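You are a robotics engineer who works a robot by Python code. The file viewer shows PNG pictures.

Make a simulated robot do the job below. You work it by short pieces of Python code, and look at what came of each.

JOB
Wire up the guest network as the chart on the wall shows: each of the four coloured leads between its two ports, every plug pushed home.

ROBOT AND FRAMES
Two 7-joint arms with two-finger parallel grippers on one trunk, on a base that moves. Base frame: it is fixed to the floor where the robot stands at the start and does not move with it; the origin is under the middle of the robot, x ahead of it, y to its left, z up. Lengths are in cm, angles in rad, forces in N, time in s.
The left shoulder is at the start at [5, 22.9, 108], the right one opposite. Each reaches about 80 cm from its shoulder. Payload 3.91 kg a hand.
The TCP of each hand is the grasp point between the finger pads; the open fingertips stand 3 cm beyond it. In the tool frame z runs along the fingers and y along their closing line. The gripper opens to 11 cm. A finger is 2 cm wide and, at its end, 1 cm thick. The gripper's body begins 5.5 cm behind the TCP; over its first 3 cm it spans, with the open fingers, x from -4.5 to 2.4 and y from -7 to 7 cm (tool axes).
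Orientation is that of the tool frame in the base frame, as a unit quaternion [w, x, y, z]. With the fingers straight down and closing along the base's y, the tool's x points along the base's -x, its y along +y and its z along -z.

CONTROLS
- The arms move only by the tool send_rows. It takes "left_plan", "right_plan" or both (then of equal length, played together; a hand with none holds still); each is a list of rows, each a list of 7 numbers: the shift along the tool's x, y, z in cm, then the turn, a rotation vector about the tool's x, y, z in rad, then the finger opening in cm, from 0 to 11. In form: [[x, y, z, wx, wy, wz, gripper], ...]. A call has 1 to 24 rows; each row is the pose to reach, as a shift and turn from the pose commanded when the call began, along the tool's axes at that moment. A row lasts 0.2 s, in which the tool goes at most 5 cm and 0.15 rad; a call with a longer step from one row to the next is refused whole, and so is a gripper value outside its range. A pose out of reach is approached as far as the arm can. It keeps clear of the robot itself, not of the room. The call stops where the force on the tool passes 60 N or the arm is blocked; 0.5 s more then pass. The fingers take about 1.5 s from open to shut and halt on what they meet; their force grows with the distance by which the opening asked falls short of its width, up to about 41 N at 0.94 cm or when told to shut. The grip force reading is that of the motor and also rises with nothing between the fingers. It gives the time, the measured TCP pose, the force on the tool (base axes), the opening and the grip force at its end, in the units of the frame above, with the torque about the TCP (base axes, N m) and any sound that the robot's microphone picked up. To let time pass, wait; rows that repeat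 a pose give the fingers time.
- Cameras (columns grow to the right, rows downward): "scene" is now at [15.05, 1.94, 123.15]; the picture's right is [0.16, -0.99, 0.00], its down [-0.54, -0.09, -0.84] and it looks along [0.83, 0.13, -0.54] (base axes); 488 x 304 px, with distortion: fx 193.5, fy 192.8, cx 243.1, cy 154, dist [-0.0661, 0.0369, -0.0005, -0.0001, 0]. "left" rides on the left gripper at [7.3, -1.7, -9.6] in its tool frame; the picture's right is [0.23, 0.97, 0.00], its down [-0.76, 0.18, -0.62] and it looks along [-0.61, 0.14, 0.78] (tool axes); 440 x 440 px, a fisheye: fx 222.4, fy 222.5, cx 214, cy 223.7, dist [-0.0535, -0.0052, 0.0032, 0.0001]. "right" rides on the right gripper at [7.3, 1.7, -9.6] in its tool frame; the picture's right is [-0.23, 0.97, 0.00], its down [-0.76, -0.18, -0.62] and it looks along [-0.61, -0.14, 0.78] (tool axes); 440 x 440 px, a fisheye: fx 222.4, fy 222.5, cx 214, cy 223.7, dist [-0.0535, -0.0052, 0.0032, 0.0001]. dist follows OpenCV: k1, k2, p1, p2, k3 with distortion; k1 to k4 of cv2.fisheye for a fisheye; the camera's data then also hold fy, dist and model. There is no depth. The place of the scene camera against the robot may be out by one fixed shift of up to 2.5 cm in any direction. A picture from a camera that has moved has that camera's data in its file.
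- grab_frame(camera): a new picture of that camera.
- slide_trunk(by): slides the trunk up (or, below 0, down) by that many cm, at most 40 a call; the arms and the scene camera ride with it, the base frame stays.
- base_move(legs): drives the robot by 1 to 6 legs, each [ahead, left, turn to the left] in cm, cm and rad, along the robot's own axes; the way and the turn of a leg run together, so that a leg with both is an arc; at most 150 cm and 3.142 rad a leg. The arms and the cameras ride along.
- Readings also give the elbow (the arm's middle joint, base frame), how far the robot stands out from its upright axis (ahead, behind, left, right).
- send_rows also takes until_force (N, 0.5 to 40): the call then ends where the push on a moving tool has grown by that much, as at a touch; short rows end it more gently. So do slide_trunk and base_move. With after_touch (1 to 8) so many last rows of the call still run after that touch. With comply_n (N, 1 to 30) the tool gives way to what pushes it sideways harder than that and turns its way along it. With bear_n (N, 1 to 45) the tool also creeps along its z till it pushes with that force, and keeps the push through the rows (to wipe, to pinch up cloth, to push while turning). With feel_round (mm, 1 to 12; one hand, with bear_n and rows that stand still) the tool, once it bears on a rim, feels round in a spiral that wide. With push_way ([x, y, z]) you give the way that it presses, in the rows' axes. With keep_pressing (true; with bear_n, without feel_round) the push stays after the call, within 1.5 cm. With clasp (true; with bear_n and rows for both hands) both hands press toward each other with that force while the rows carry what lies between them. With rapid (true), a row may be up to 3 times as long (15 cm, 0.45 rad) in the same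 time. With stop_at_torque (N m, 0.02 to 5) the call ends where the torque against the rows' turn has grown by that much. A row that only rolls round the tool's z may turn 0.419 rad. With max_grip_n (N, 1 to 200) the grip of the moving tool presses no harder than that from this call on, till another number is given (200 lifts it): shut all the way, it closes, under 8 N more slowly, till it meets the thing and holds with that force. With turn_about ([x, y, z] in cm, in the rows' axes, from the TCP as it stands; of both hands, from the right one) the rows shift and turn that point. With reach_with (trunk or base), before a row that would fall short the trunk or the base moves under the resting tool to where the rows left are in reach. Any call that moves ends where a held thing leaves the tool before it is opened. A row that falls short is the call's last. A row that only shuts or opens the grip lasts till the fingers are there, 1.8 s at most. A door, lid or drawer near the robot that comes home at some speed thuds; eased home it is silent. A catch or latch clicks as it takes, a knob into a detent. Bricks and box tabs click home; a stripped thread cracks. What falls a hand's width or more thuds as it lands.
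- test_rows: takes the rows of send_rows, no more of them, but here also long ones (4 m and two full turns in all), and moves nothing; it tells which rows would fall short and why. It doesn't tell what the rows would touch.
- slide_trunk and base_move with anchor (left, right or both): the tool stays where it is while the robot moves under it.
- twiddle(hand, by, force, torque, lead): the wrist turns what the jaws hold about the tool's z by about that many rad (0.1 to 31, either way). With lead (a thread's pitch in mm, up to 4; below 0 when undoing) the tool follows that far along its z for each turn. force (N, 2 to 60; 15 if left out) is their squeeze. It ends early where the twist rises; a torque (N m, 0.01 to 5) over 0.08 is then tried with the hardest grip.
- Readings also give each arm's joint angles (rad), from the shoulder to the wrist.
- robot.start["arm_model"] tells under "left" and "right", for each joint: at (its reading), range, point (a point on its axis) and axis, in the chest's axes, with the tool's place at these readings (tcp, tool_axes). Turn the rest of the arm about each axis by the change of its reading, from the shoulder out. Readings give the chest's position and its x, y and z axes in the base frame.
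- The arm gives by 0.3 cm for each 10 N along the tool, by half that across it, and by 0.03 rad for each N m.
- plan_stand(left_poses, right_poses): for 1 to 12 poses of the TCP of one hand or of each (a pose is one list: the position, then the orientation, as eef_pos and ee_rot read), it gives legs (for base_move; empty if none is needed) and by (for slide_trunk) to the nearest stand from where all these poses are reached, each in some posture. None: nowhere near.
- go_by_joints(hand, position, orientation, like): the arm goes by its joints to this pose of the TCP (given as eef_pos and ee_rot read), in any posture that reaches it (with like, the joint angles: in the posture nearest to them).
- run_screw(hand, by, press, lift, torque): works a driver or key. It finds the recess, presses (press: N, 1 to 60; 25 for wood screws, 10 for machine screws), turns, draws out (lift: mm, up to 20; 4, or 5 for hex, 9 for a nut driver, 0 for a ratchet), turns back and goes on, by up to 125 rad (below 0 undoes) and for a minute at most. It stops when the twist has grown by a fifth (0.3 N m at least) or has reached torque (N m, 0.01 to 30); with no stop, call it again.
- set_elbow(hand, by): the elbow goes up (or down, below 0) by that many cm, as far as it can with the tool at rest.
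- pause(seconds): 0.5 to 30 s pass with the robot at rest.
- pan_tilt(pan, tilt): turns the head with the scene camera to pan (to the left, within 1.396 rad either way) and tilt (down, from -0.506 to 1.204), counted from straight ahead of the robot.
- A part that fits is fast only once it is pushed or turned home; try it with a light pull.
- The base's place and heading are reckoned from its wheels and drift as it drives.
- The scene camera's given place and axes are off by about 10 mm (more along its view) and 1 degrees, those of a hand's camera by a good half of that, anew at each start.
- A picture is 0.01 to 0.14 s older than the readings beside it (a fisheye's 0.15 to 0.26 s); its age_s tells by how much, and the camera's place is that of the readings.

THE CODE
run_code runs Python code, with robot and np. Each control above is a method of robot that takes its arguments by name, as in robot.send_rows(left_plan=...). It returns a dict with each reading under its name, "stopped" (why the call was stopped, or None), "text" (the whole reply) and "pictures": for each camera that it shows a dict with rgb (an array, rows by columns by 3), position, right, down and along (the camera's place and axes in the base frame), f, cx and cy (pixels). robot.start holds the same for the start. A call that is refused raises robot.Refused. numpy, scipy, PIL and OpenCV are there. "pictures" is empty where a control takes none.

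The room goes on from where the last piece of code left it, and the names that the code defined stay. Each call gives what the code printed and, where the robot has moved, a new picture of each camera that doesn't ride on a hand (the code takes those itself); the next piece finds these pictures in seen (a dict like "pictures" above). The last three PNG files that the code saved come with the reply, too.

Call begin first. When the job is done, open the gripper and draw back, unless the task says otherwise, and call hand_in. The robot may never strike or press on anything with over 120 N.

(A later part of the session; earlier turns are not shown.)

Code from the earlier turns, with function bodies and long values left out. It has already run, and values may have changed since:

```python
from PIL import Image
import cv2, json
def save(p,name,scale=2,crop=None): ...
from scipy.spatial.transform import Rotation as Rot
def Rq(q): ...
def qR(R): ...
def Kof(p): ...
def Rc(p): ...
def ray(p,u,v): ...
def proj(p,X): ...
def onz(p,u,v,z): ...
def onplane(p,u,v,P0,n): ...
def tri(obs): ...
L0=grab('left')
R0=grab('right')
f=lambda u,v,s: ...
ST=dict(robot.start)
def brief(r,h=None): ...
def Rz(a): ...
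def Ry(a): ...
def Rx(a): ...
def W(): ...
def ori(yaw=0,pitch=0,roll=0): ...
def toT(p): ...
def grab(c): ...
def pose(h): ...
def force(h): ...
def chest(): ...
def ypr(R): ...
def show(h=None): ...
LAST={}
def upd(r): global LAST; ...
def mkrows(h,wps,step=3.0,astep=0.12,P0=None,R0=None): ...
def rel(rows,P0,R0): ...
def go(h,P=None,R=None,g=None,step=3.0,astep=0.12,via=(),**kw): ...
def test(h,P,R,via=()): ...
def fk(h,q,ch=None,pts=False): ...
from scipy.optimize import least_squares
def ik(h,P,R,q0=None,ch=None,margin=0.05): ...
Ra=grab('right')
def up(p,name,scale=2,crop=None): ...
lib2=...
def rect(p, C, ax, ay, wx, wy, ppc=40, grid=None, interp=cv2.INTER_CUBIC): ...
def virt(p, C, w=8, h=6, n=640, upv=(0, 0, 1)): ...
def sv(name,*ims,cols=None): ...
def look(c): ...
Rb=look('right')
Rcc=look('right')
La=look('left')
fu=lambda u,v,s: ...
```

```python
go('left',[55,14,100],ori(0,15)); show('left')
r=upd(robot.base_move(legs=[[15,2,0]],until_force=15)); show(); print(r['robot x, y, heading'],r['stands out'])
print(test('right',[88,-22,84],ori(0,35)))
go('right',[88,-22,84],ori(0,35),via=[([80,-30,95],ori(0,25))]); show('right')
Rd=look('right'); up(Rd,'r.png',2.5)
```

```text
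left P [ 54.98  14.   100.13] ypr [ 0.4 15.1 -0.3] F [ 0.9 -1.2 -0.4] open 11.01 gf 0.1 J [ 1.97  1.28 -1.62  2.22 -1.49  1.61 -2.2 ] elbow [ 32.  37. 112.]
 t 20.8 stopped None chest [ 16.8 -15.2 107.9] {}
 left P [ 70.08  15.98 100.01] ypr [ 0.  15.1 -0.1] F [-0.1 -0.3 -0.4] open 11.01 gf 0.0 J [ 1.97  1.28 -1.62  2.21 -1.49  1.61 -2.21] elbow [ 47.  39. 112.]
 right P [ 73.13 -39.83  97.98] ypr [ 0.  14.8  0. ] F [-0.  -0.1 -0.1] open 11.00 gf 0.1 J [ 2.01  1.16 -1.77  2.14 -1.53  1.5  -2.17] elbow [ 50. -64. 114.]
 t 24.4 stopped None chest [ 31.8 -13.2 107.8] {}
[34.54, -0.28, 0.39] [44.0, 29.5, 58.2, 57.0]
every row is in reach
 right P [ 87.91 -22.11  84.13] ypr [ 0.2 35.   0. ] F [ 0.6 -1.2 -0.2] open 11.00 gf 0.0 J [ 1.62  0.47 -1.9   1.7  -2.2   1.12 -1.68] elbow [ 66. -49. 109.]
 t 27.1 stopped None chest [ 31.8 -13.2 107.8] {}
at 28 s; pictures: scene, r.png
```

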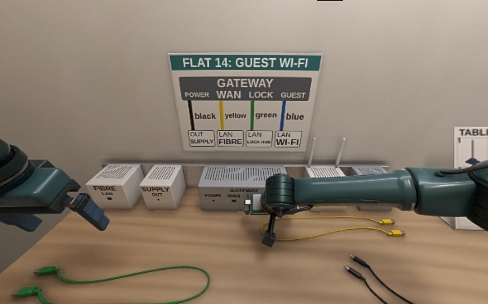

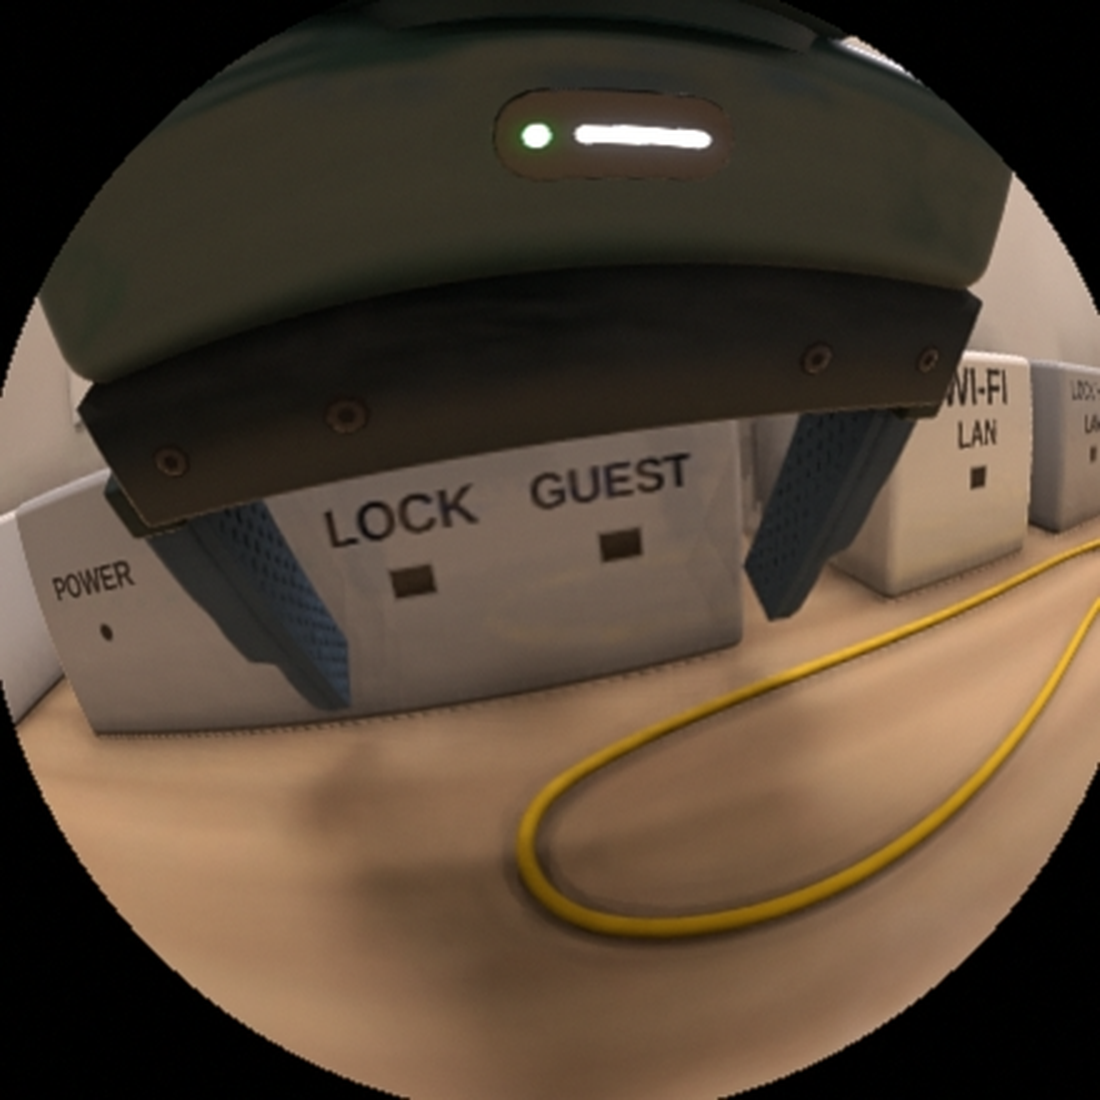

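```python
VR=[Rd]
for P,o in [([88,-13,84],(0,35,0)),([87,-13,84],(-30,35,0)),([87,-16,84],(25,35,0)),([85,-16,87],(0,50,0)),([86,-16,88],(0,45,25)),([86,-16,88],(0,45,-25)),([78,-16,86],(0,40,0)),([90,-16,81.5],(0,22,0)),([88,-6,84],(10,35,0))]:
    go('right',P,ori(*o)); 
    if ST['stopped']: break
    VR.append(look('right')); show('right')
sv('a.png',*[rect(p,[98,-13,80],[0,-1,0],[0,0,1],34,12,20,grid=5) for p in VR],cols=2)
```

```text
right P [ 88.24 -12.96  83.85] ypr [-0.1 34.9 -0. ] F [ 0.5 -0.  -0.1] open 11.00 gf 0.1 J [ 1.59  0.2  -1.86  1.5  -2.17  1.18 -1.63] elbow [ 68. -40. 108.]
 t 29.9 stopped None chest [ 31.8 -13.2 107.8] {}
 right P [ 86.97 -13.12  84.08] ypr [-29.9  35.5   0.1] F [-0.3  0.6  0. ] open 11.00 gf 0.0 J [ 1.56  0.04 -1.83  1.35 -2.12  1.51 -1.21] elbow [ 68. -35. 107.]
 t 31.8 stopped None chest [ 31.8 -13.2 107.8] {}
 right P [ 86.87 -16.04  84.02] ypr [24.8 35.1  0. ] F [-0.5 -0.2 -0.1] open 11.00 gf 0.1 J [ 1.62  0.43 -1.9   1.68 -2.12  0.89 -2.05] elbow [ 66. -47. 109.]
 t 34.3 stopped None chest [ 31.8 -13.2 107.8] {}
 right P [ 85.1  -16.    87.02] ypr [ 0.3 50.   0.4] F [ 0.6 -0.7  0. ] open 11.00 gf 0.1 J [ 1.59  0.35 -1.87  1.85 -2.54  1.33 -1.38] elbow [ 67. -45. 108.]
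 t 36.2 stopped None chest [ 31.8 -13.2 107.8] {}
 right P [ 85.93 -15.97  87.97] ypr [-18.3  43.2  17.1] F [0.1 0.3 1. ] open 11.00 gf 0.0 J [ 1.52  0.36 -1.72  1.78 -2.44  1.37 -1.13] elbow [ 67. -45. 106.]
 t 37.9 stopped None chest [ 31.8 -13.2 107.8] {}
 right P [ 86.1  -15.98  87.99] ypr [ 18.1  43.6 -17.3] F [0.5 0.7 0.3] open 11.00 gf 0.1 J [ 1.7   0.32 -1.92  1.78 -2.35  1.25 -1.86] elbow [ 67. -44. 111.]
 t 40.3 stopped None chest [ 31.8 -13.2 107.8] {}
 right P [ 77.89 -16.14  86.08] ypr [ 0.3 39.9 -0. ] F [ 0.1  0.3 -0.4] open 11.00 gf 0.0 J [ 1.59  0.37 -1.84  2.03 -2.37  1.45 -1.35] elbow [ 66. -45. 108.]
 t 42.1 stopped None chest [ 31.8 -13.2 107.8] {}
 right P [ 90.05 -15.89  81.42] ypr [-0.1 22.  -0.2] F [-0.6 -0.9 -0.4] open 11.00 gf 0.0 J [ 1.5   0.22 -1.76  1.3  -1.95  1.2  -1.94] elbow [ 67. -41. 105.]
 t 44.0 stopped None chest [ 31.8 -13.2 107.8] {}
 right P [88.04 -6.12 84.14] ypr [ 9.9 35.3  0.2] F [ 0.6 -0.3  0.1] open 11.00 gf 0.1 J [ 1.54  0.06 -1.79  1.37 -2.18  1.14 -1.79] elbow [ 68. -36. 106.]
 t 45.8 stopped None chest [ 31.8 -13.2 107.8] {}
at 46 s; pictures: scene, a.png
```

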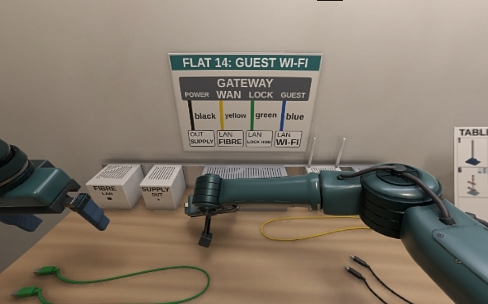

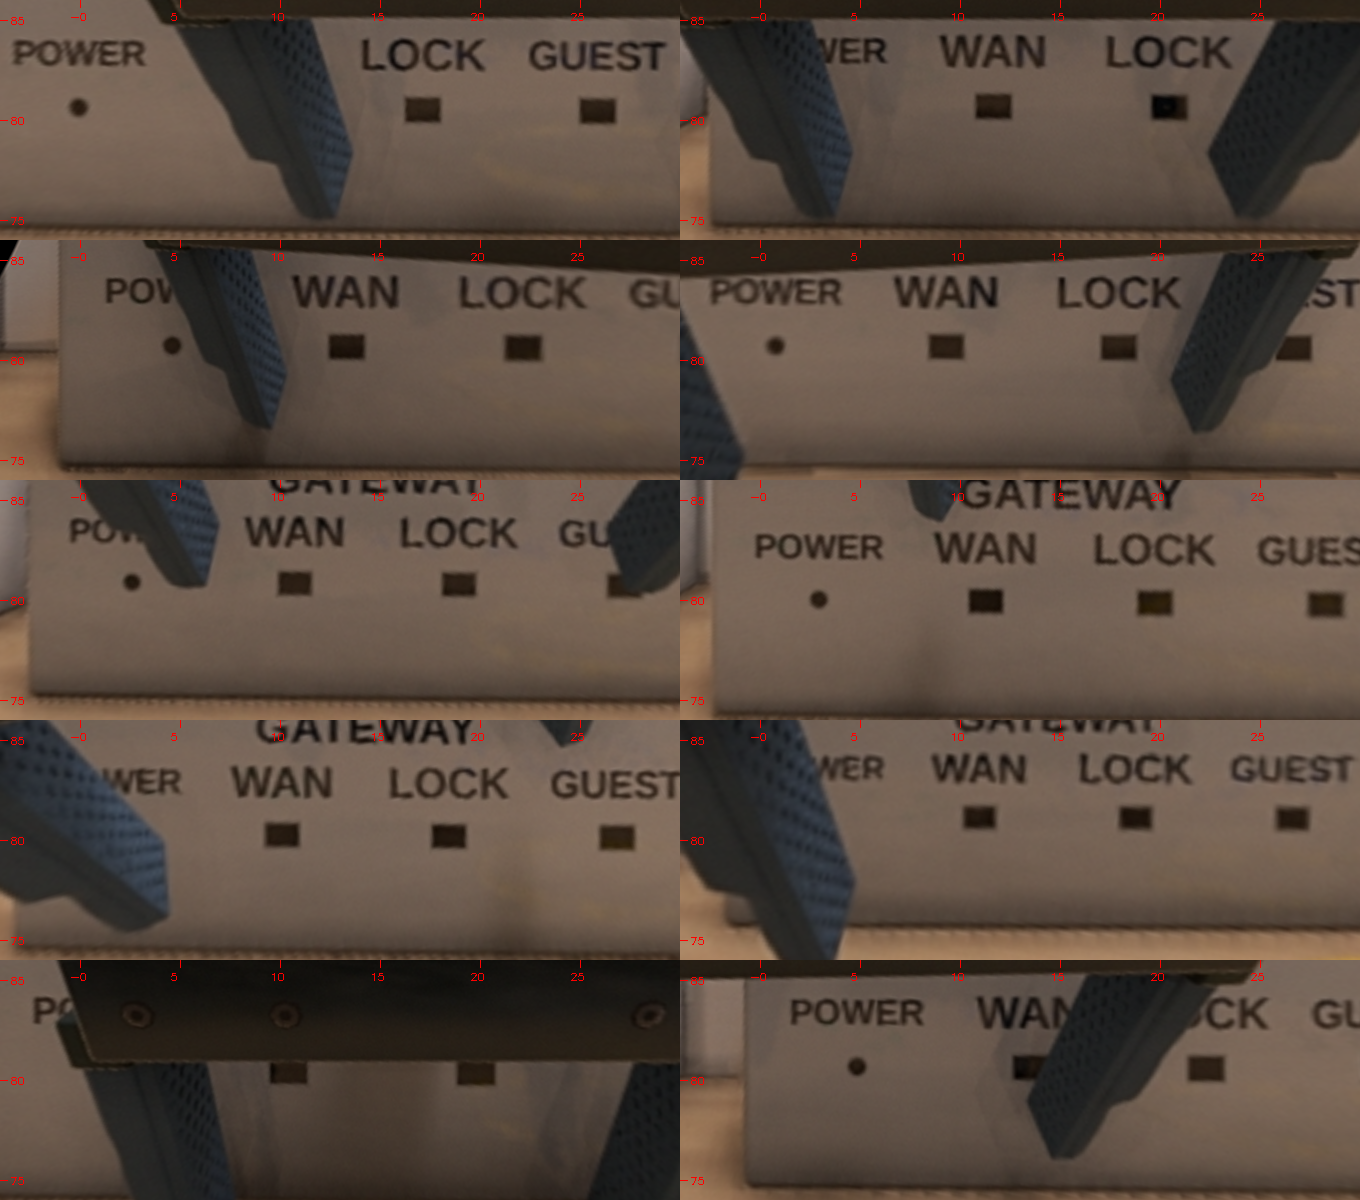

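```python
go('right',[78,-16,90],ori(0,35)); show('right')
# rough port centres in the rectified tiles
rough={0:dict(P=(79,107),L=(422,110),G=(597,111)),1:dict(W=(993,106),L=(1168,107)),2:dict(P=(172,345),W=(346,346),L=(523,348)),3:dict(P=(775,346),W=(946,347),L=(1118,348)),4:dict(P=(132,582),W=(294,583),L=(458,585)),5:dict(P=(819,599),W=(985,601),L=(1154,603),G=(1325,604)),6:dict(W=(282,835),L=(448,836),G=(616,837)),7:dict(W=(979,817),L=(1135,818),G=(1292,818)),9:dict(P=(856,1066),L=(1206,1069))}
obs={}
for i,d in rough.items():
    for k,(a,b) in d.items():
        a=a-680*(i%2); b=b-240*(i//2)
        X=np.array([98,-13-(a+.5-340)/20,80-(b+.5-120)/20])
        obs.setdefault(k,[]).append((VR[i],*proj(VR[i],X)[0]))
for k in obs: print(k,tri(obs[k]))
```

```text
right P [ 77.92 -15.79  89.99] ypr [ 0.1 34.9 -0.2] F [-0.4  0.4  0. ] open 11.00 gf 0.0 J [ 1.68  0.37 -1.76  2.   -2.15  1.45 -1.43] elbow [ 66. -45. 111.]
 t 47.4 stopped None chest [ 31.9 -13.2 107.8] {}
P (array([92.777, -5.044, 82.391]), [array([-0.5,  0.3]), array([-1.8, -1.7]), array([0.8, 0.6]), array([0.7, 1. ]), array([-1.6,  0.3]), array([ 2.2, -0.2])])
L (array([ 92.691, -18.064,  82.319]), [array([-1.7,  0.8]), array([ 0.5, -1. ]), array([-1.8, -1. ]), array([2.5, 0.4]), array([-1.1,  1.6]), array([-2.4,  1.6]), array([1.7, 0.5]), array([-0. , -0.2]), array([ 2.8, -0.2])])
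G (array([ 92.987, -24.681,  82.178]), [array([-1.2,  0.6]), array([-0.6,  0.8]), array([1.5, 0.5]), array([ 0.2, -0.8])])
W (array([ 93.185, -11.496,  82.216]), [array([ 0.9, -0.8]), array([ 0.1, -2. ]), array([0.1, 0.7]), array([-0.6,  1. ]), array([-1.6,  1.5]), array([1.2, 1. ]), array([ 0. , -0.4])])
at 47 s; pictures: scene
```

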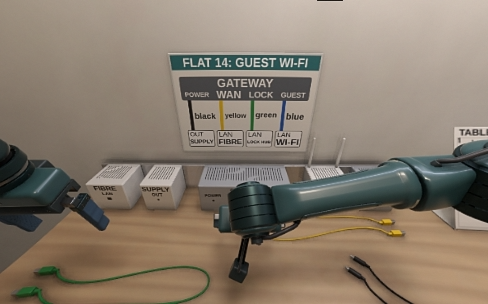

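```python
lib3=r'''
def gray(im): return cv2.cvtColor(im,cv2.COLOR_RGB2GRAY).astype(np.float32)
AY=np.array([0,-1.,0]); AZ=np.array([0,0,1.])
def match(p,tpl,C,srch=1.2,ppc=30,ax=AY,ay=AZ):
    h,w=tpl.shape; m=int(srch*ppc)
    im=gray(rect(p,C,ax,ay,(w+2*m+.01)/ppc,(h+2*m+.01)/ppc,ppc))
    s=cv2.matchTemplate(im,tpl,cv2.TM_CCOEFF_NORMED); j,i=np.unravel_index(s.argmax(),s.shape)
    if not(0<i<s.shape[1]-1 and 0<j<s.shape[0]-1): return None,0
    di=.5*(s[j,i-1]-s[j,i+1])/(s[j,i-1]-2*s[j,i]+s[j,i+1]); dj=.5*(s[j-1,i]-s[j+1,i])/(s[j-1,i]-2*s[j,i]+s[j+1,i])
    X=np.array(C)+np.array(ax)*(i+di-m)/ppc-np.array(ay)*(j+dj-m)/ppc
    return X,s.max()
def withcal(p,c):
    p=dict(p)
    if 'raw' not in p: p['raw']=(p['position'],Rc(p))
    P,R=p['raw']; R2=R@Rot.from_rotvec(c[3:6]).as_matrix()
    p['position']=P+R@c[:3]; p['right'],p['down'],p['along']=R2.T
    return p
'''
open('lib3.py','w').write(lib3); exec(lib3)
for p in VR[:4]:
    P,R=p['tcp']; print(R.T@(p['position']-P),(R.T@Rc(p)).T.ravel())
X0=92.8
ref=VR[5]
feats={'P':(-5.04,82.35,1.4,1.4),'W':(-11.5,82.3,2.0,1.6),'L':(-18.06,82.3,2.0,1.6),'G':(-24.6,82.3,2.0,1.6),
 'tP':(-5.04,84.3,5.2,1.6),'tW':(-11.5,84.3,4.4,1.8),'tL':(-18.06,84.3,5.2,1.8),'tG':(-24.6,84.3,5.6,1.6)}
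OB=[]
for k,(y,z,w,h) in feats.items():
    C=np.array([X0,y,z]); tpl=gray(rect(ref,C,AY,AZ,w,h,30)); out=[]
    for i,p in enumerate(VR):
        X,s=match(p,tpl,C,0.8)
        out.append(round(float(s),2))
        if s>0.88: OB.append((i,k,proj(p,X)[0]))
    print(k,out)
keys=list(feats)
def resid(x,sig=False):
    c=x[:6]; pts=x[6:].reshape(-1,3); vs=[withcal(p,c) for p in VR]
    return np.concatenate([proj(vs[i],pts[keys.index(k)])[0]-uv for i,k,uv in OB]+[c[:3]/0.6*0.3,c[3:]/0.012*0.3])
x0=np.r_[np.zeros(6),np.array([[X0,v[0],v[1]] for v in feats.values()]).ravel()]
s=least_squares(resid,x0,loss='soft_l1',f_scale=0.5)
print(s.x[:6]); print(s.x[6:].reshape(-1,3)); e=s.fun[:-6].reshape(-1,2); print('rms',e.std())
for i in range(len(VR)): print(i,[ (k,tuple(np.round(ee,1).tolist())) for (j,k,uv),ee in zip(OB,e) if j==i])
sv('a.png',*[rect(withcal(p,s.x[:6]),[s.x[6],-15,82],AY,AZ,30,10,22,grid=5) for p in VR],cols=2)
```

```text
[ 7.138  1.765 -9.448] [-0.226  0.974 -0.001 -0.761 -0.177 -0.624 -0.608 -0.14   0.781]
[ 7.117  1.719 -9.605] [-0.225  0.974 -0.001 -0.761 -0.177 -0.624 -0.608 -0.139  0.781]
[ 7.175  1.764 -9.582] [-0.225  0.974 -0.    -0.764 -0.177 -0.621 -0.605 -0.14   0.784]
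[ 7.258  1.655 -9.583] [-0.227  0.974 -0.001 -0.762 -0.178 -0.622 -0.606 -0.14   0.783]
P [0.99, 0.37, 0.92, 0.99, 1.0, 1.0, 0.0, 0.0, 0.0, 0.99]
W [0.16, 0.98, 0.99, 0.99, 0.99, 1.0, 0.99, 0.99, 0.69, 0.62]
L [0.99, 0.99, 0.99, 0.98, 0.99, 1.0, 0.99, 0.99, 0.64, 0.99]
G [0.99, 0.36, 0.99, 0.85, 0.53, 1.0, 0.99, 0.99, 0.46, 0.99]
tP [0.97, 0.45, 0.46, 0.93, 0.47, 1.0, 0.52, 0.47, 0.2, 0.96]
tW [0.34, 0.97, 0.97, 0.96, 0.97, 1.0, 0.98, 0.96, 0.36, 0.61]
tL [0.96, 0.95, 0.97, 0.89, 0.96, 1.0, 0.98, 0.95, 0.0, 0.48]
tG [0.94, 0.42, 0.49, 0.4, 0.34, 1.0, 0.96, 0.94, 0.0, 0.94]
[-0.055  0.445  0.504  0.002  0.004 -0.   ]
[[ 93.023  -5.477  82.67 ]
 [ 92.986 -11.875  82.684]
 [ 92.966 -18.327  82.703]
 [ 92.908 -24.686  82.758]
 [ 93.063  -5.458  84.588]
 [ 93.002 -11.878  84.663]
 [ 93.01  -18.338  84.666]
 [ 92.944 -24.718  84.692]]
rms 0.4181366202513801
0 [('P', (0.1, 0.3)), ('L', (0.1, 0.7)), ('G', (0.3, 0.8)), ('tP', (0.1, 0.2)), ('tL', (0.1, 0.7)), ('tG', (0.2, 0.5))]
1 [('W', (-0.1, -0.2)), ('L', (0.0, -0.6)), ('tW', (-0.1, -0.4)), ('tL', (0.1, -0.6))]
2 [('P', (0.1, -1.6)), ('W', (0.1, -1.0)), ('L', (-0.1, -1.0)), ('G', (-0.2, -0.6)), ('tW', (0.1, -0.8)), ('tL', (0.0, -0.8))]
3 [('P', (-0.1, 0.6)), ('W', (0.3, 0.8)), ('L', (0.8, 0.7)), ('tP', (-0.1, 0.4)), ('tW', (0.4, 0.7)), ('tL', (0.7, 0.2))]
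4 [('P', (-0.1, 0.1)), ('W', (-0.3, 0.5)), ('L', (-0.8, 0.5)), ('tW', (-0.2, 0.8)), ('tL', (-0.7, 0.7))]
5 [('P', (-0.3, -0.3)), ('W', (-0.1, 0.1)), ('L', (-0.1, 0.1)), ('G', (0.1, 0.2)), ('tP', (-0.2, -0.3)), ('tW', (0.0, 0.2)), ('tL', (0.1, 0.1)), ('tG', (0.0, 0.1))]
6 [('W', (-0.0, -0.3)), ('L', (-0.3, -0.6)), ('G', (-0.3, -0.5)), ('tW', (0.0, -0.2)), ('tL', (-0.2, -0.5)), ('tG', (-0.3, -0.6))]
7 [('W', (-0.0, 0.2)), ('L', (0.1, -0.2)), ('G', (0.1, -0.1)), ('tW', (-0.1, 0.2)), ('tL', (-0.0, -0.1)), ('tG', (0.1, -0.4))]
8 []
9 [('P', (-0.1, 0.2)), ('L', (0.2, 0.0)), ('G', (0.2, 0.0)), ('tP', (0.1, -0.1)), ('tG', (0.1, -0.1))]
at 47 s; pictures: a.png
```

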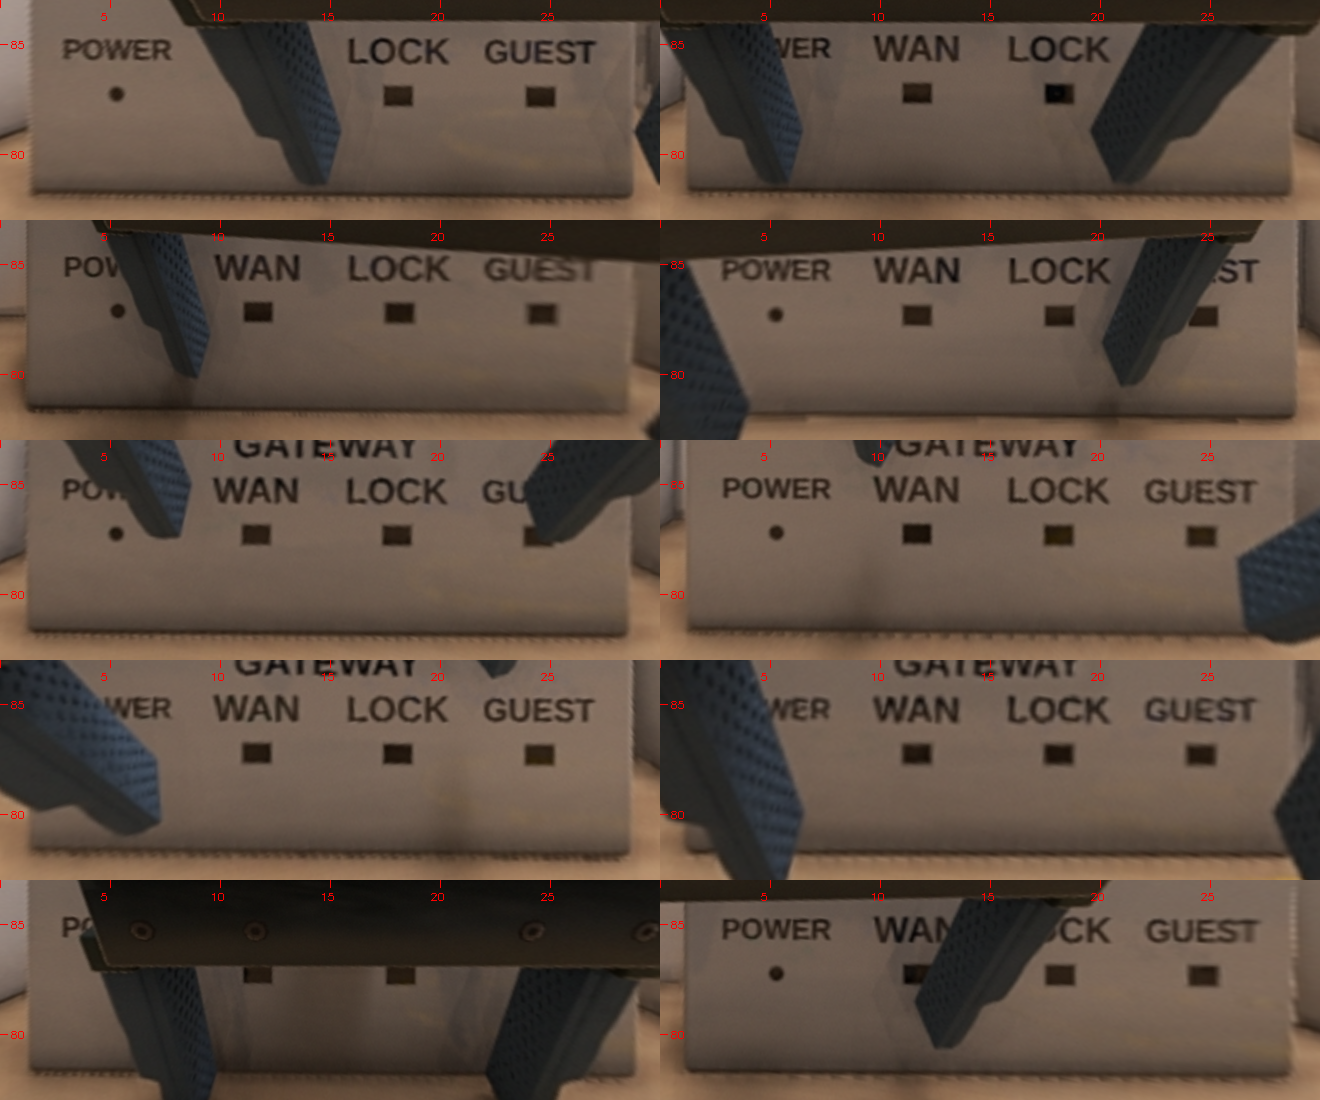

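```python
CAL={'right':s.x[:6].copy(),'left':np.zeros(6),'scene':np.zeros(6)}
A,B,Cc=[withcal(p,CAL['right']) for p in (Ra,Rb,Rcc)]
AX=np.array([1.,0,0])
sv('a.png',*[rect(p,[60.5,-38,z],AY,AX,10,10,45,grid=1) for z in (79.7,78.2) for p in (A,B,Cc)],cols=3)
```

```text
at 47 s; pictures: a.png
```

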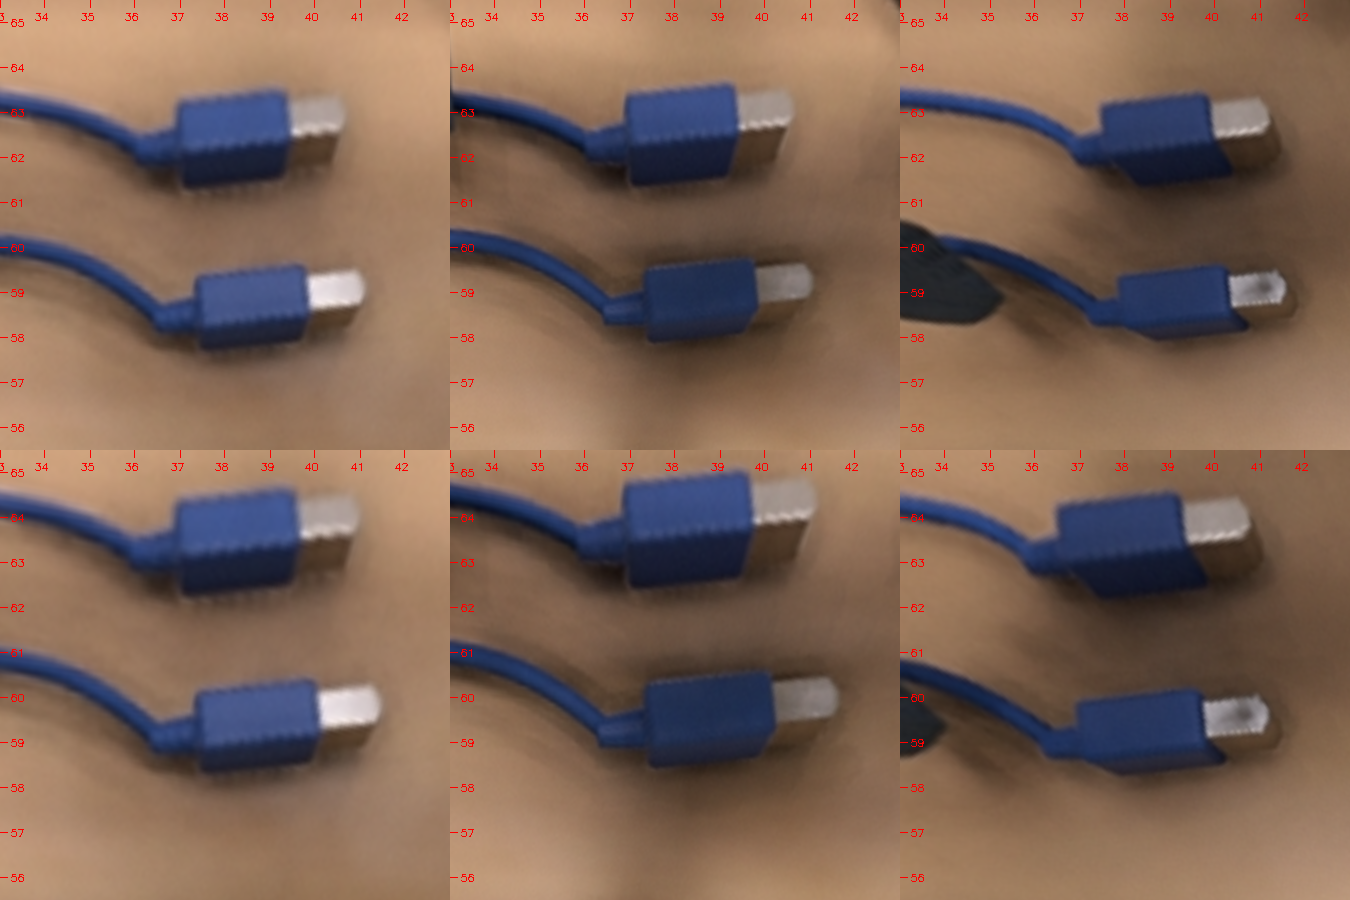

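```python
go('right',[72,-24,88],ori(0,0),g=1.2); upd(robot.pause(seconds=1)); show('right')
Rf=look('right')
go('right',[72,-24,83],ori(0,0)); show('right')
go('right',[72,-24,79.5],ori(0,0),step=0.2,until_force=3); show('right'); print(LAST['text'])
Rt=look('right'); show('right')
go('right',pose('right')[0]+[0,0,3],ori(0,0)); show('right')
up(Rt,'r.png',2.5)
```

```text
right P [ 71.99 -24.07  88.05] ypr [-0.2  0.   0. ] F [-0.4  0.9  1.3] open 1.28 gf 0.0 J [ 1.63  0.64 -1.66  1.97 -1.55  1.5  -1.8 ] elbow [ 63. -53. 109.]
 t 50.0 stopped None chest [ 31.8 -13.2 107.8] {}
 right P [ 72.   -23.97  82.88] ypr [-0.2  0.   0. ] F [-0.3  0.1 -0.5] open 1.28 gf 0.1 J [ 1.55  0.62 -1.74  1.95 -1.65  1.41 -1.8 ] elbow [ 64. -52. 107.]
 t 51.3 stopped None chest [ 31.9 -13.2 107.7] {}
STOP stopped in row 11 (right hand): the force on the tool changed by as much as was asked; the commanded pose now lies on the row's line, as far along as the tool got
 right P [ 72.03 -23.86  80.99] ypr [-0.2  0.   0. ] F [-0.4 -0.2  0.5] open 1.28 gf 0.1 J [ 1.52  0.61 -1.76  1.93 -1.69  1.38 -1.8 ] elbow [ 63. -52. 106.]
 t 54.0 stopped stopped in row 11 (right hand): the force on the tool changed by as much as was asked; the commanded pose now lies on the row's line, as far along as the tool got chest [ 31.9 -13.2 107.7] {}
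clock: 54.0
left_eef_pos: [58.97, 41.15, 99.99]
left_ee_rot: [0.129, -0.19, 0.973, 0.024]
left_force: [0.3, 0.7, -0.4]
left_torque: [-0.01, 0.04, 0.01]
left_opening: 11.01
left_gripper_force: 0.1
left_joint angles: [1.972, 1.278, -1.616, 2.211, -1.485, 1.616, -2.206]
left_elbow: [28.82, 53.51, 112.33]
right_eef_pos: [75.72, 4.94, 80.99]
right_ee_rot: [0.0, -0.19, 0.982, 0.0]
right_force: [-0.3, -0.3, 0.5]
right_torque: [0.01, 0.02, 0.06]
right_opening: 1.28
right_gripper_force: 0.1
right_joint angles: [1.515, 0.611, -1.761, 1.93, -1.693, 1.381, -1.803]
right_elbow: [78.45, -24.57, 105.98]
right joints allow a turn about the tool's z of: [4.887, -1.047]
trunk travel left (down, up): [-29.8, 20.5]
robot x, y, heading: [34.55, -0.28, 0.39]
stands out: [44.8, 29.5, 58.2, 45.3]
chest position: [34.5, -0.22, 107.73]
chest axes: [[0.9258, 0.3779, 0.0], [-0.3779, 0.9258, 0.0], [0.0, 0.0, 1.0]]
head pan, tilt: [0.0, 0.499]
stopped in row 11 (right hand): the force on the tool changed by as much as was asked; the commanded pose now lies on the row's line, as far along as the tool got
 right P [ 72.02 -23.86  80.99] ypr [-0.2  0.   0. ] F [ 0.3 -0.8  0. ] open 1.28 gf 0.1 J [ 1.52  0.61 -1.76  1.93 -1.69  1.38 -1.8 ] elbow [ 63. -52. 106.]
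 t 54.5 stopped None chest [ 31.9 -13.2 107.7] {}
 right P [ 71.89 -24.18  84.  ] ypr [0.4 0.  0. ] F [ 0.2 -0.3 -0.2] open 1.28 gf 0.1 J [ 1.57  0.63 -1.72  1.96 -1.63  1.43 -1.81] elbow [ 63. -52. 107.]
 t 55.3 stopped None chest [ 31.9 -13.2 107.7] {}
at 55 s; pictures: scene, r.png
```

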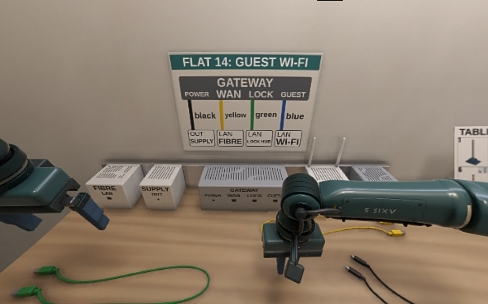

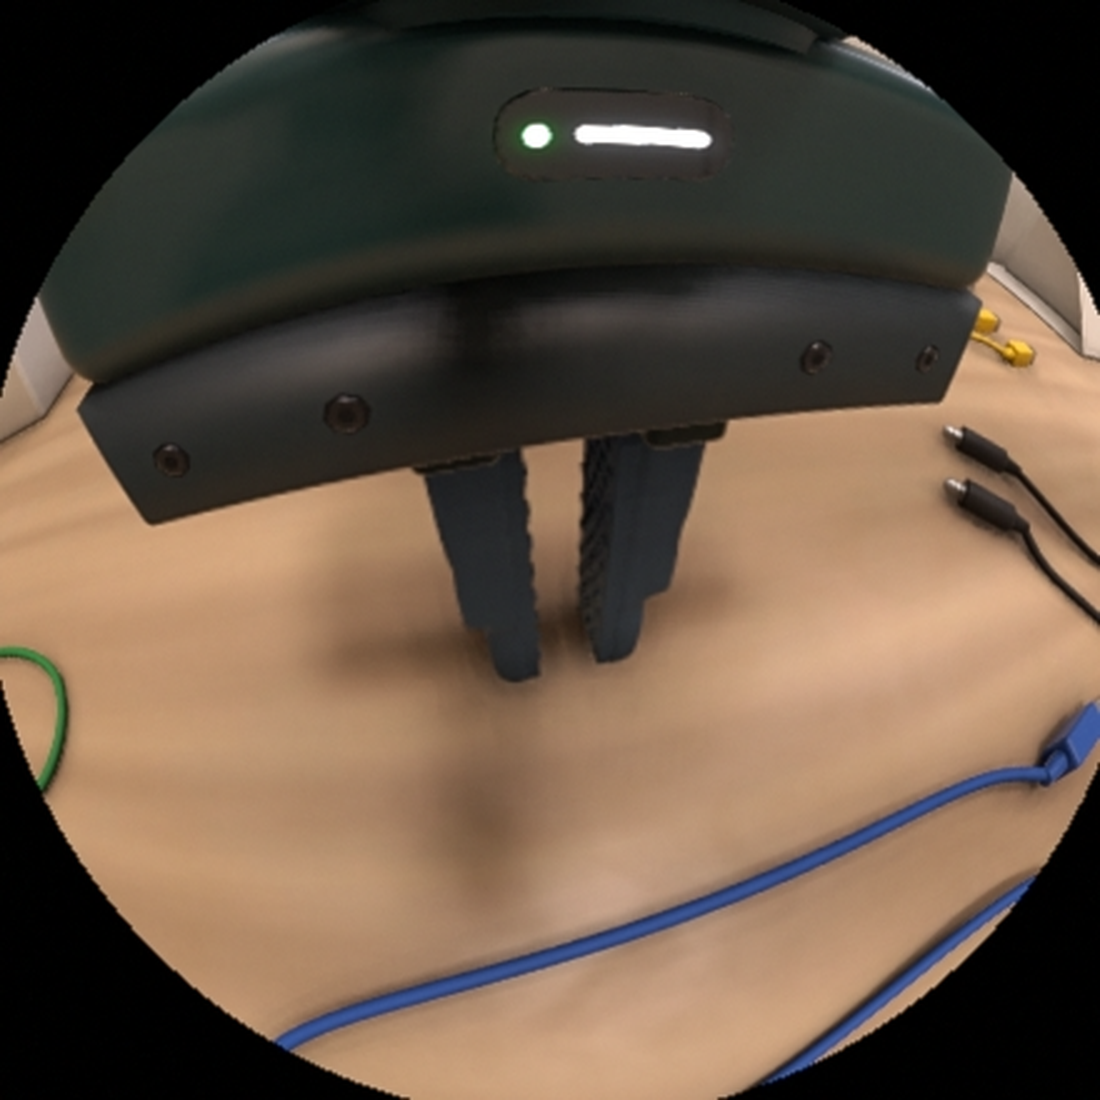

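```python
ZT=77.9
go('right',[66,-36,90],ori(0,0),g=11)
VB=[]
for yaw,pt,z in [(0,0,85),(-45,0,85),(-90,0,85),(-135,0,85),(-180,0,85),(-225,0,85)]:
    go('right',[61,-39,z],ori(yaw,pt),astep=0.14); show('right')
    if ST['stopped']: break
    VB.append(look('right'))
print(test('right',[61,-39,85],ori(-270,0),via=[([61,-39,85],ori(-250,0))]))
sv('a.png',*[virt(withcal(p,CAL['right']),[61,-39,78.5],10,10,450) for p in VB],cols=3)
```

```text
right P [ 60.9  -38.93  85.16] ypr [-0.5 -0.4 -0. ] F [-0.7 -0.3  0. ] open 10.97 gf 0.1 J [ 1.56  1.31 -1.72  2.44 -1.69  1.47 -1.99] elbow [ 47. -65. 107.]
 t 57.8 stopped None chest [ 31.9 -13.1 107.7] {}
 right P [ 61.06 -38.91  84.86] ypr [-45.    0.2   0.2] F [-0.6 -0.2  0.5] open 10.97 gf 0.0 J [ 1.54  1.3  -1.72  2.45 -1.72  1.46 -1.2 ] elbow [ 47. -66. 107.]
 t 59.9 stopped None chest [ 31.8 -13.1 108. ] {}
 right P [ 60.96 -39.02  85.05] ypr [-89.8  -0.1   0.1] F [-0.3  0.7  0.3] open 10.97 gf 0.1 J [ 1.54  1.31 -1.71  2.45 -1.71  1.47 -0.42] elbow [ 47. -66. 107.]
 t 62.0 stopped None chest [ 31.8 -13.1 108. ] {}
 right P [ 61.19 -39.01  84.98] ypr [-135.1    0.    -0.2] F [-0.  -0.1 -0.1] open 10.97 gf 0.0 J [ 1.51  1.31 -1.67  2.44 -1.7   1.48  0.36] elbow [ 47. -65. 107.]
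 t 64.1 stopped None chest [ 31.9 -13.3 107.8] {}
 right P [ 60.72 -39.13  85.02] ypr [179.5   0.    0.2] F [ 0.4 -0.6  0.2] open 10.97 gf 0.1 J [ 1.49  1.31 -1.67  2.45 -1.72  1.48  1.15] elbow [ 47. -66. 107.]
 t 66.1 stopped None chest [ 31.9 -13.2 108. ] {}
 right P [ 61.01 -38.94  84.86] ypr [134.6  -0.3   0.2] F [-0.2 -0.2  0.3] open 10.97 gf 0.1 J [ 1.46  1.3  -1.65  2.44 -1.74  1.48  1.95] elbow [ 47. -65. 107.]
 t 68.2 stopped None chest [ 31.8 -13.2 108.3] {}
every row is in reach
at 69 s; pictures: scene, a.png
```

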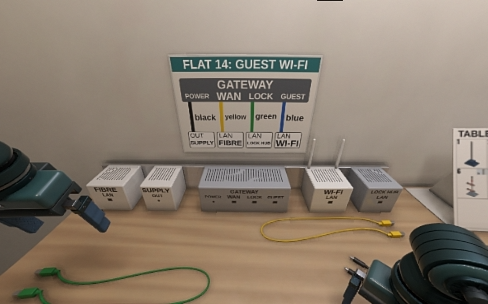

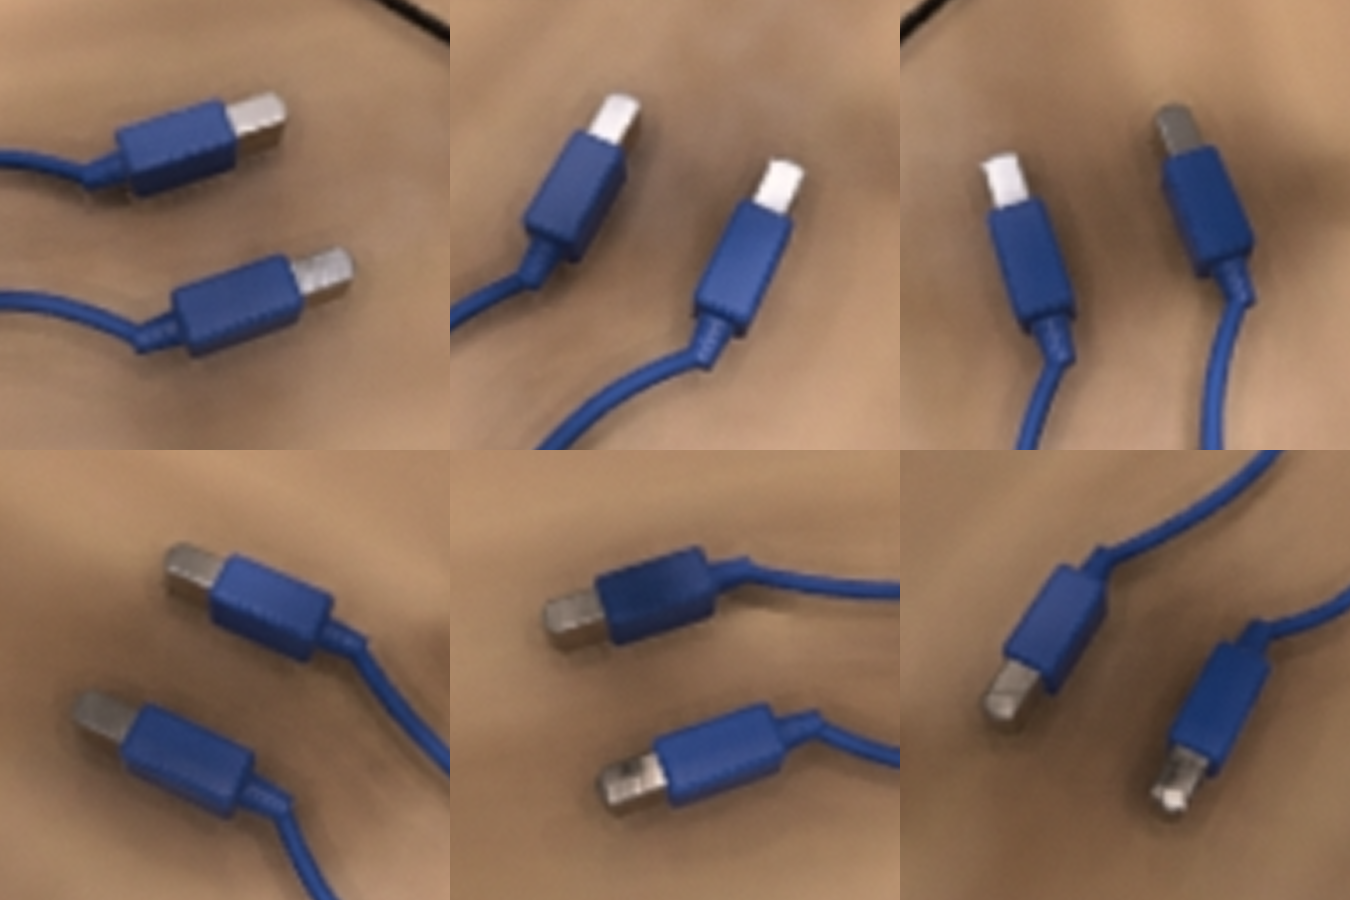

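```python
go('right',[61,-39,86],ori(-265,0)); show('right'); VB.append(look('right'))
print(test('right',[61,-39,84],ori(-265,45)))
go('right',[61,-39,84],ori(-265,45)); show('right'); VB.append(look('right'))
p=withcal(VB[-1],CAL['right'])
sv('a.png',virt(p,[61,-40,78.5],8,6,900))
up(p,'r.png',2)
```

```text
right P [ 61.01 -38.87  86.05] ypr [94.8  0.   0.2] F [ 0.8 -0.2  0.1] open 10.97 gf 0.1 J [ 1.44  1.31 -1.58  2.44 -1.69  1.51  2.63] elbow [ 47. -65. 107.]
 t 70.3 stopped None chest [ 31.8 -13.2 108.3] {}
every row is in reach
 right P [ 61.16 -39.17  83.91] ypr [95.2 45.3  0.1] F [-1.1  0.1  0.2] open 10.97 gf 0.0 J [ 1.24  1.6  -1.64  2.16 -0.96  0.97  1.69] elbow [ 38. -67. 108.]
 t 72.5 stopped None chest [ 31.8 -13.2 108.3] {}
at 73 s; pictures: scene, a.png, r.png
```

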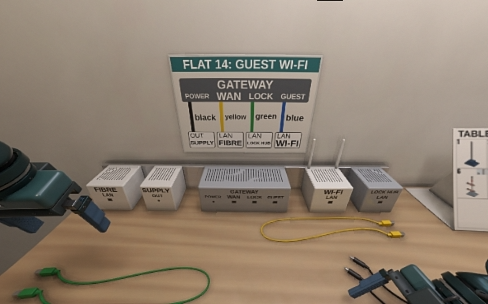

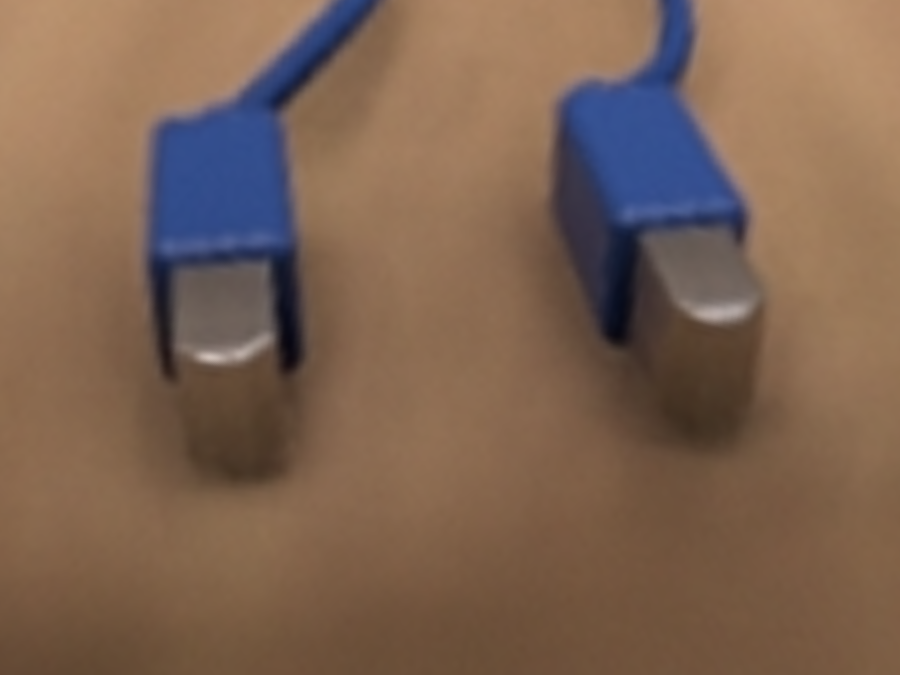

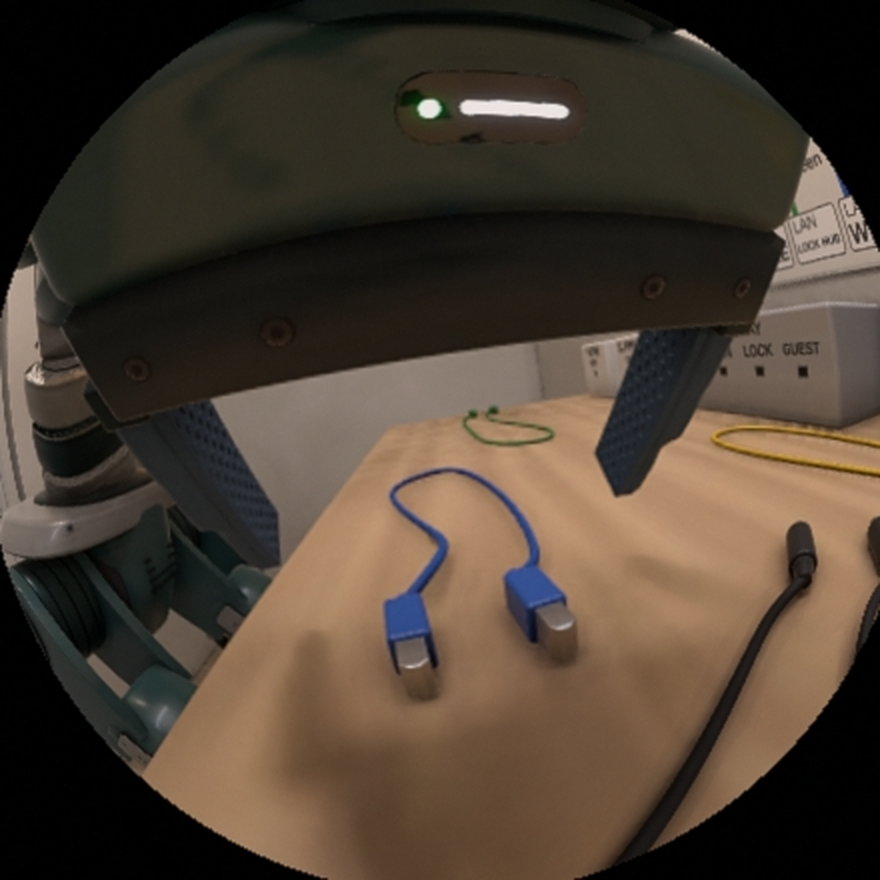

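```python
go('right',[64,-42,90],ori(-265,10)); show('right')
go('right',[72,-43,88],ori(-150,0),astep=0.14); 
go('right',[73,-42,85],ori(-60,0),astep=0.14); show('right'); VK=[look('right')]
go('right',[73,-42,85],ori(30,10),astep=0.14); show('right'); VK.append(look('right'))
go('right',[83,-56,86],ori(0,15)); show('right'); VY=[look('right')]
go('right',[84,-56,86],ori(-60,10)); show('right'); VY.append(look('right'))
sv('a.png',*[virt(withcal(p,CAL['right']),[73.5,-41.5,78.5],12,10,600) for p in VK],*[virt(withcal(p,CAL['right']),[86,-57,78.5],12,10,600) for p in VY],cols=2)
```

```text
right P [ 64.   -42.05  90.09] ypr [94.7  9.8 -0.4] F [-0.7 -0.2 -0.2] open 10.97 gf 0.0 J [ 1.43  1.44 -1.41  2.3  -1.45  1.48  2.34] elbow [ 43. -67. 108.]
 t 74.6 stopped None chest [ 31.8 -13.2 108.3] {}
 right P [ 72.82 -42.02  84.94] ypr [-59.9  -0.1  -0.1] F [0.4 0.3 0.7] open 10.97 gf 0.1 J [ 1.42  1.14 -1.55  1.98 -1.67  1.5  -1.24] elbow [ 52. -63. 106.]
 t 81.0 stopped None chest [ 31.9 -13.1 108.6] {}
 right P [ 73.05 -42.06  85.01] ypr [30.2 10.2 -0.3] F [-0.7  0.4 -1. ] open 10.97 gf 0.1 J [ 1.39  1.24 -1.54  2.08 -1.75  1.31 -2.81] elbow [ 49. -65. 107.]
 t 84.3 stopped None chest [ 31.9 -13.  109. ] {}
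 right P [ 82.84 -55.99  85.94] ypr [ 0.3 14.9  0.3] F [ 0.8 -0.3  0.2] open 10.97 gf 0.0 J [ 1.38  1.23 -1.47  1.58 -1.72  1.25 -2.78] elbow [ 49. -65. 107.]
 t 86.5 stopped None chest [ 31.9 -13.  109. ] {}
 right P [ 84.23 -55.96  86.04] ypr [-60.3  10.3  -0.7] F [ 0.7  0.2 -0.3] open 10.97 gf 0.1 J [ 1.42  1.05 -1.49  1.42 -1.82  1.5  -1.71] elbow [ 54. -62. 107.]
 t 89.1 stopped None chest [ 31.9 -13.  109. ] {}
at 90 s; pictures: scene, a.png
```

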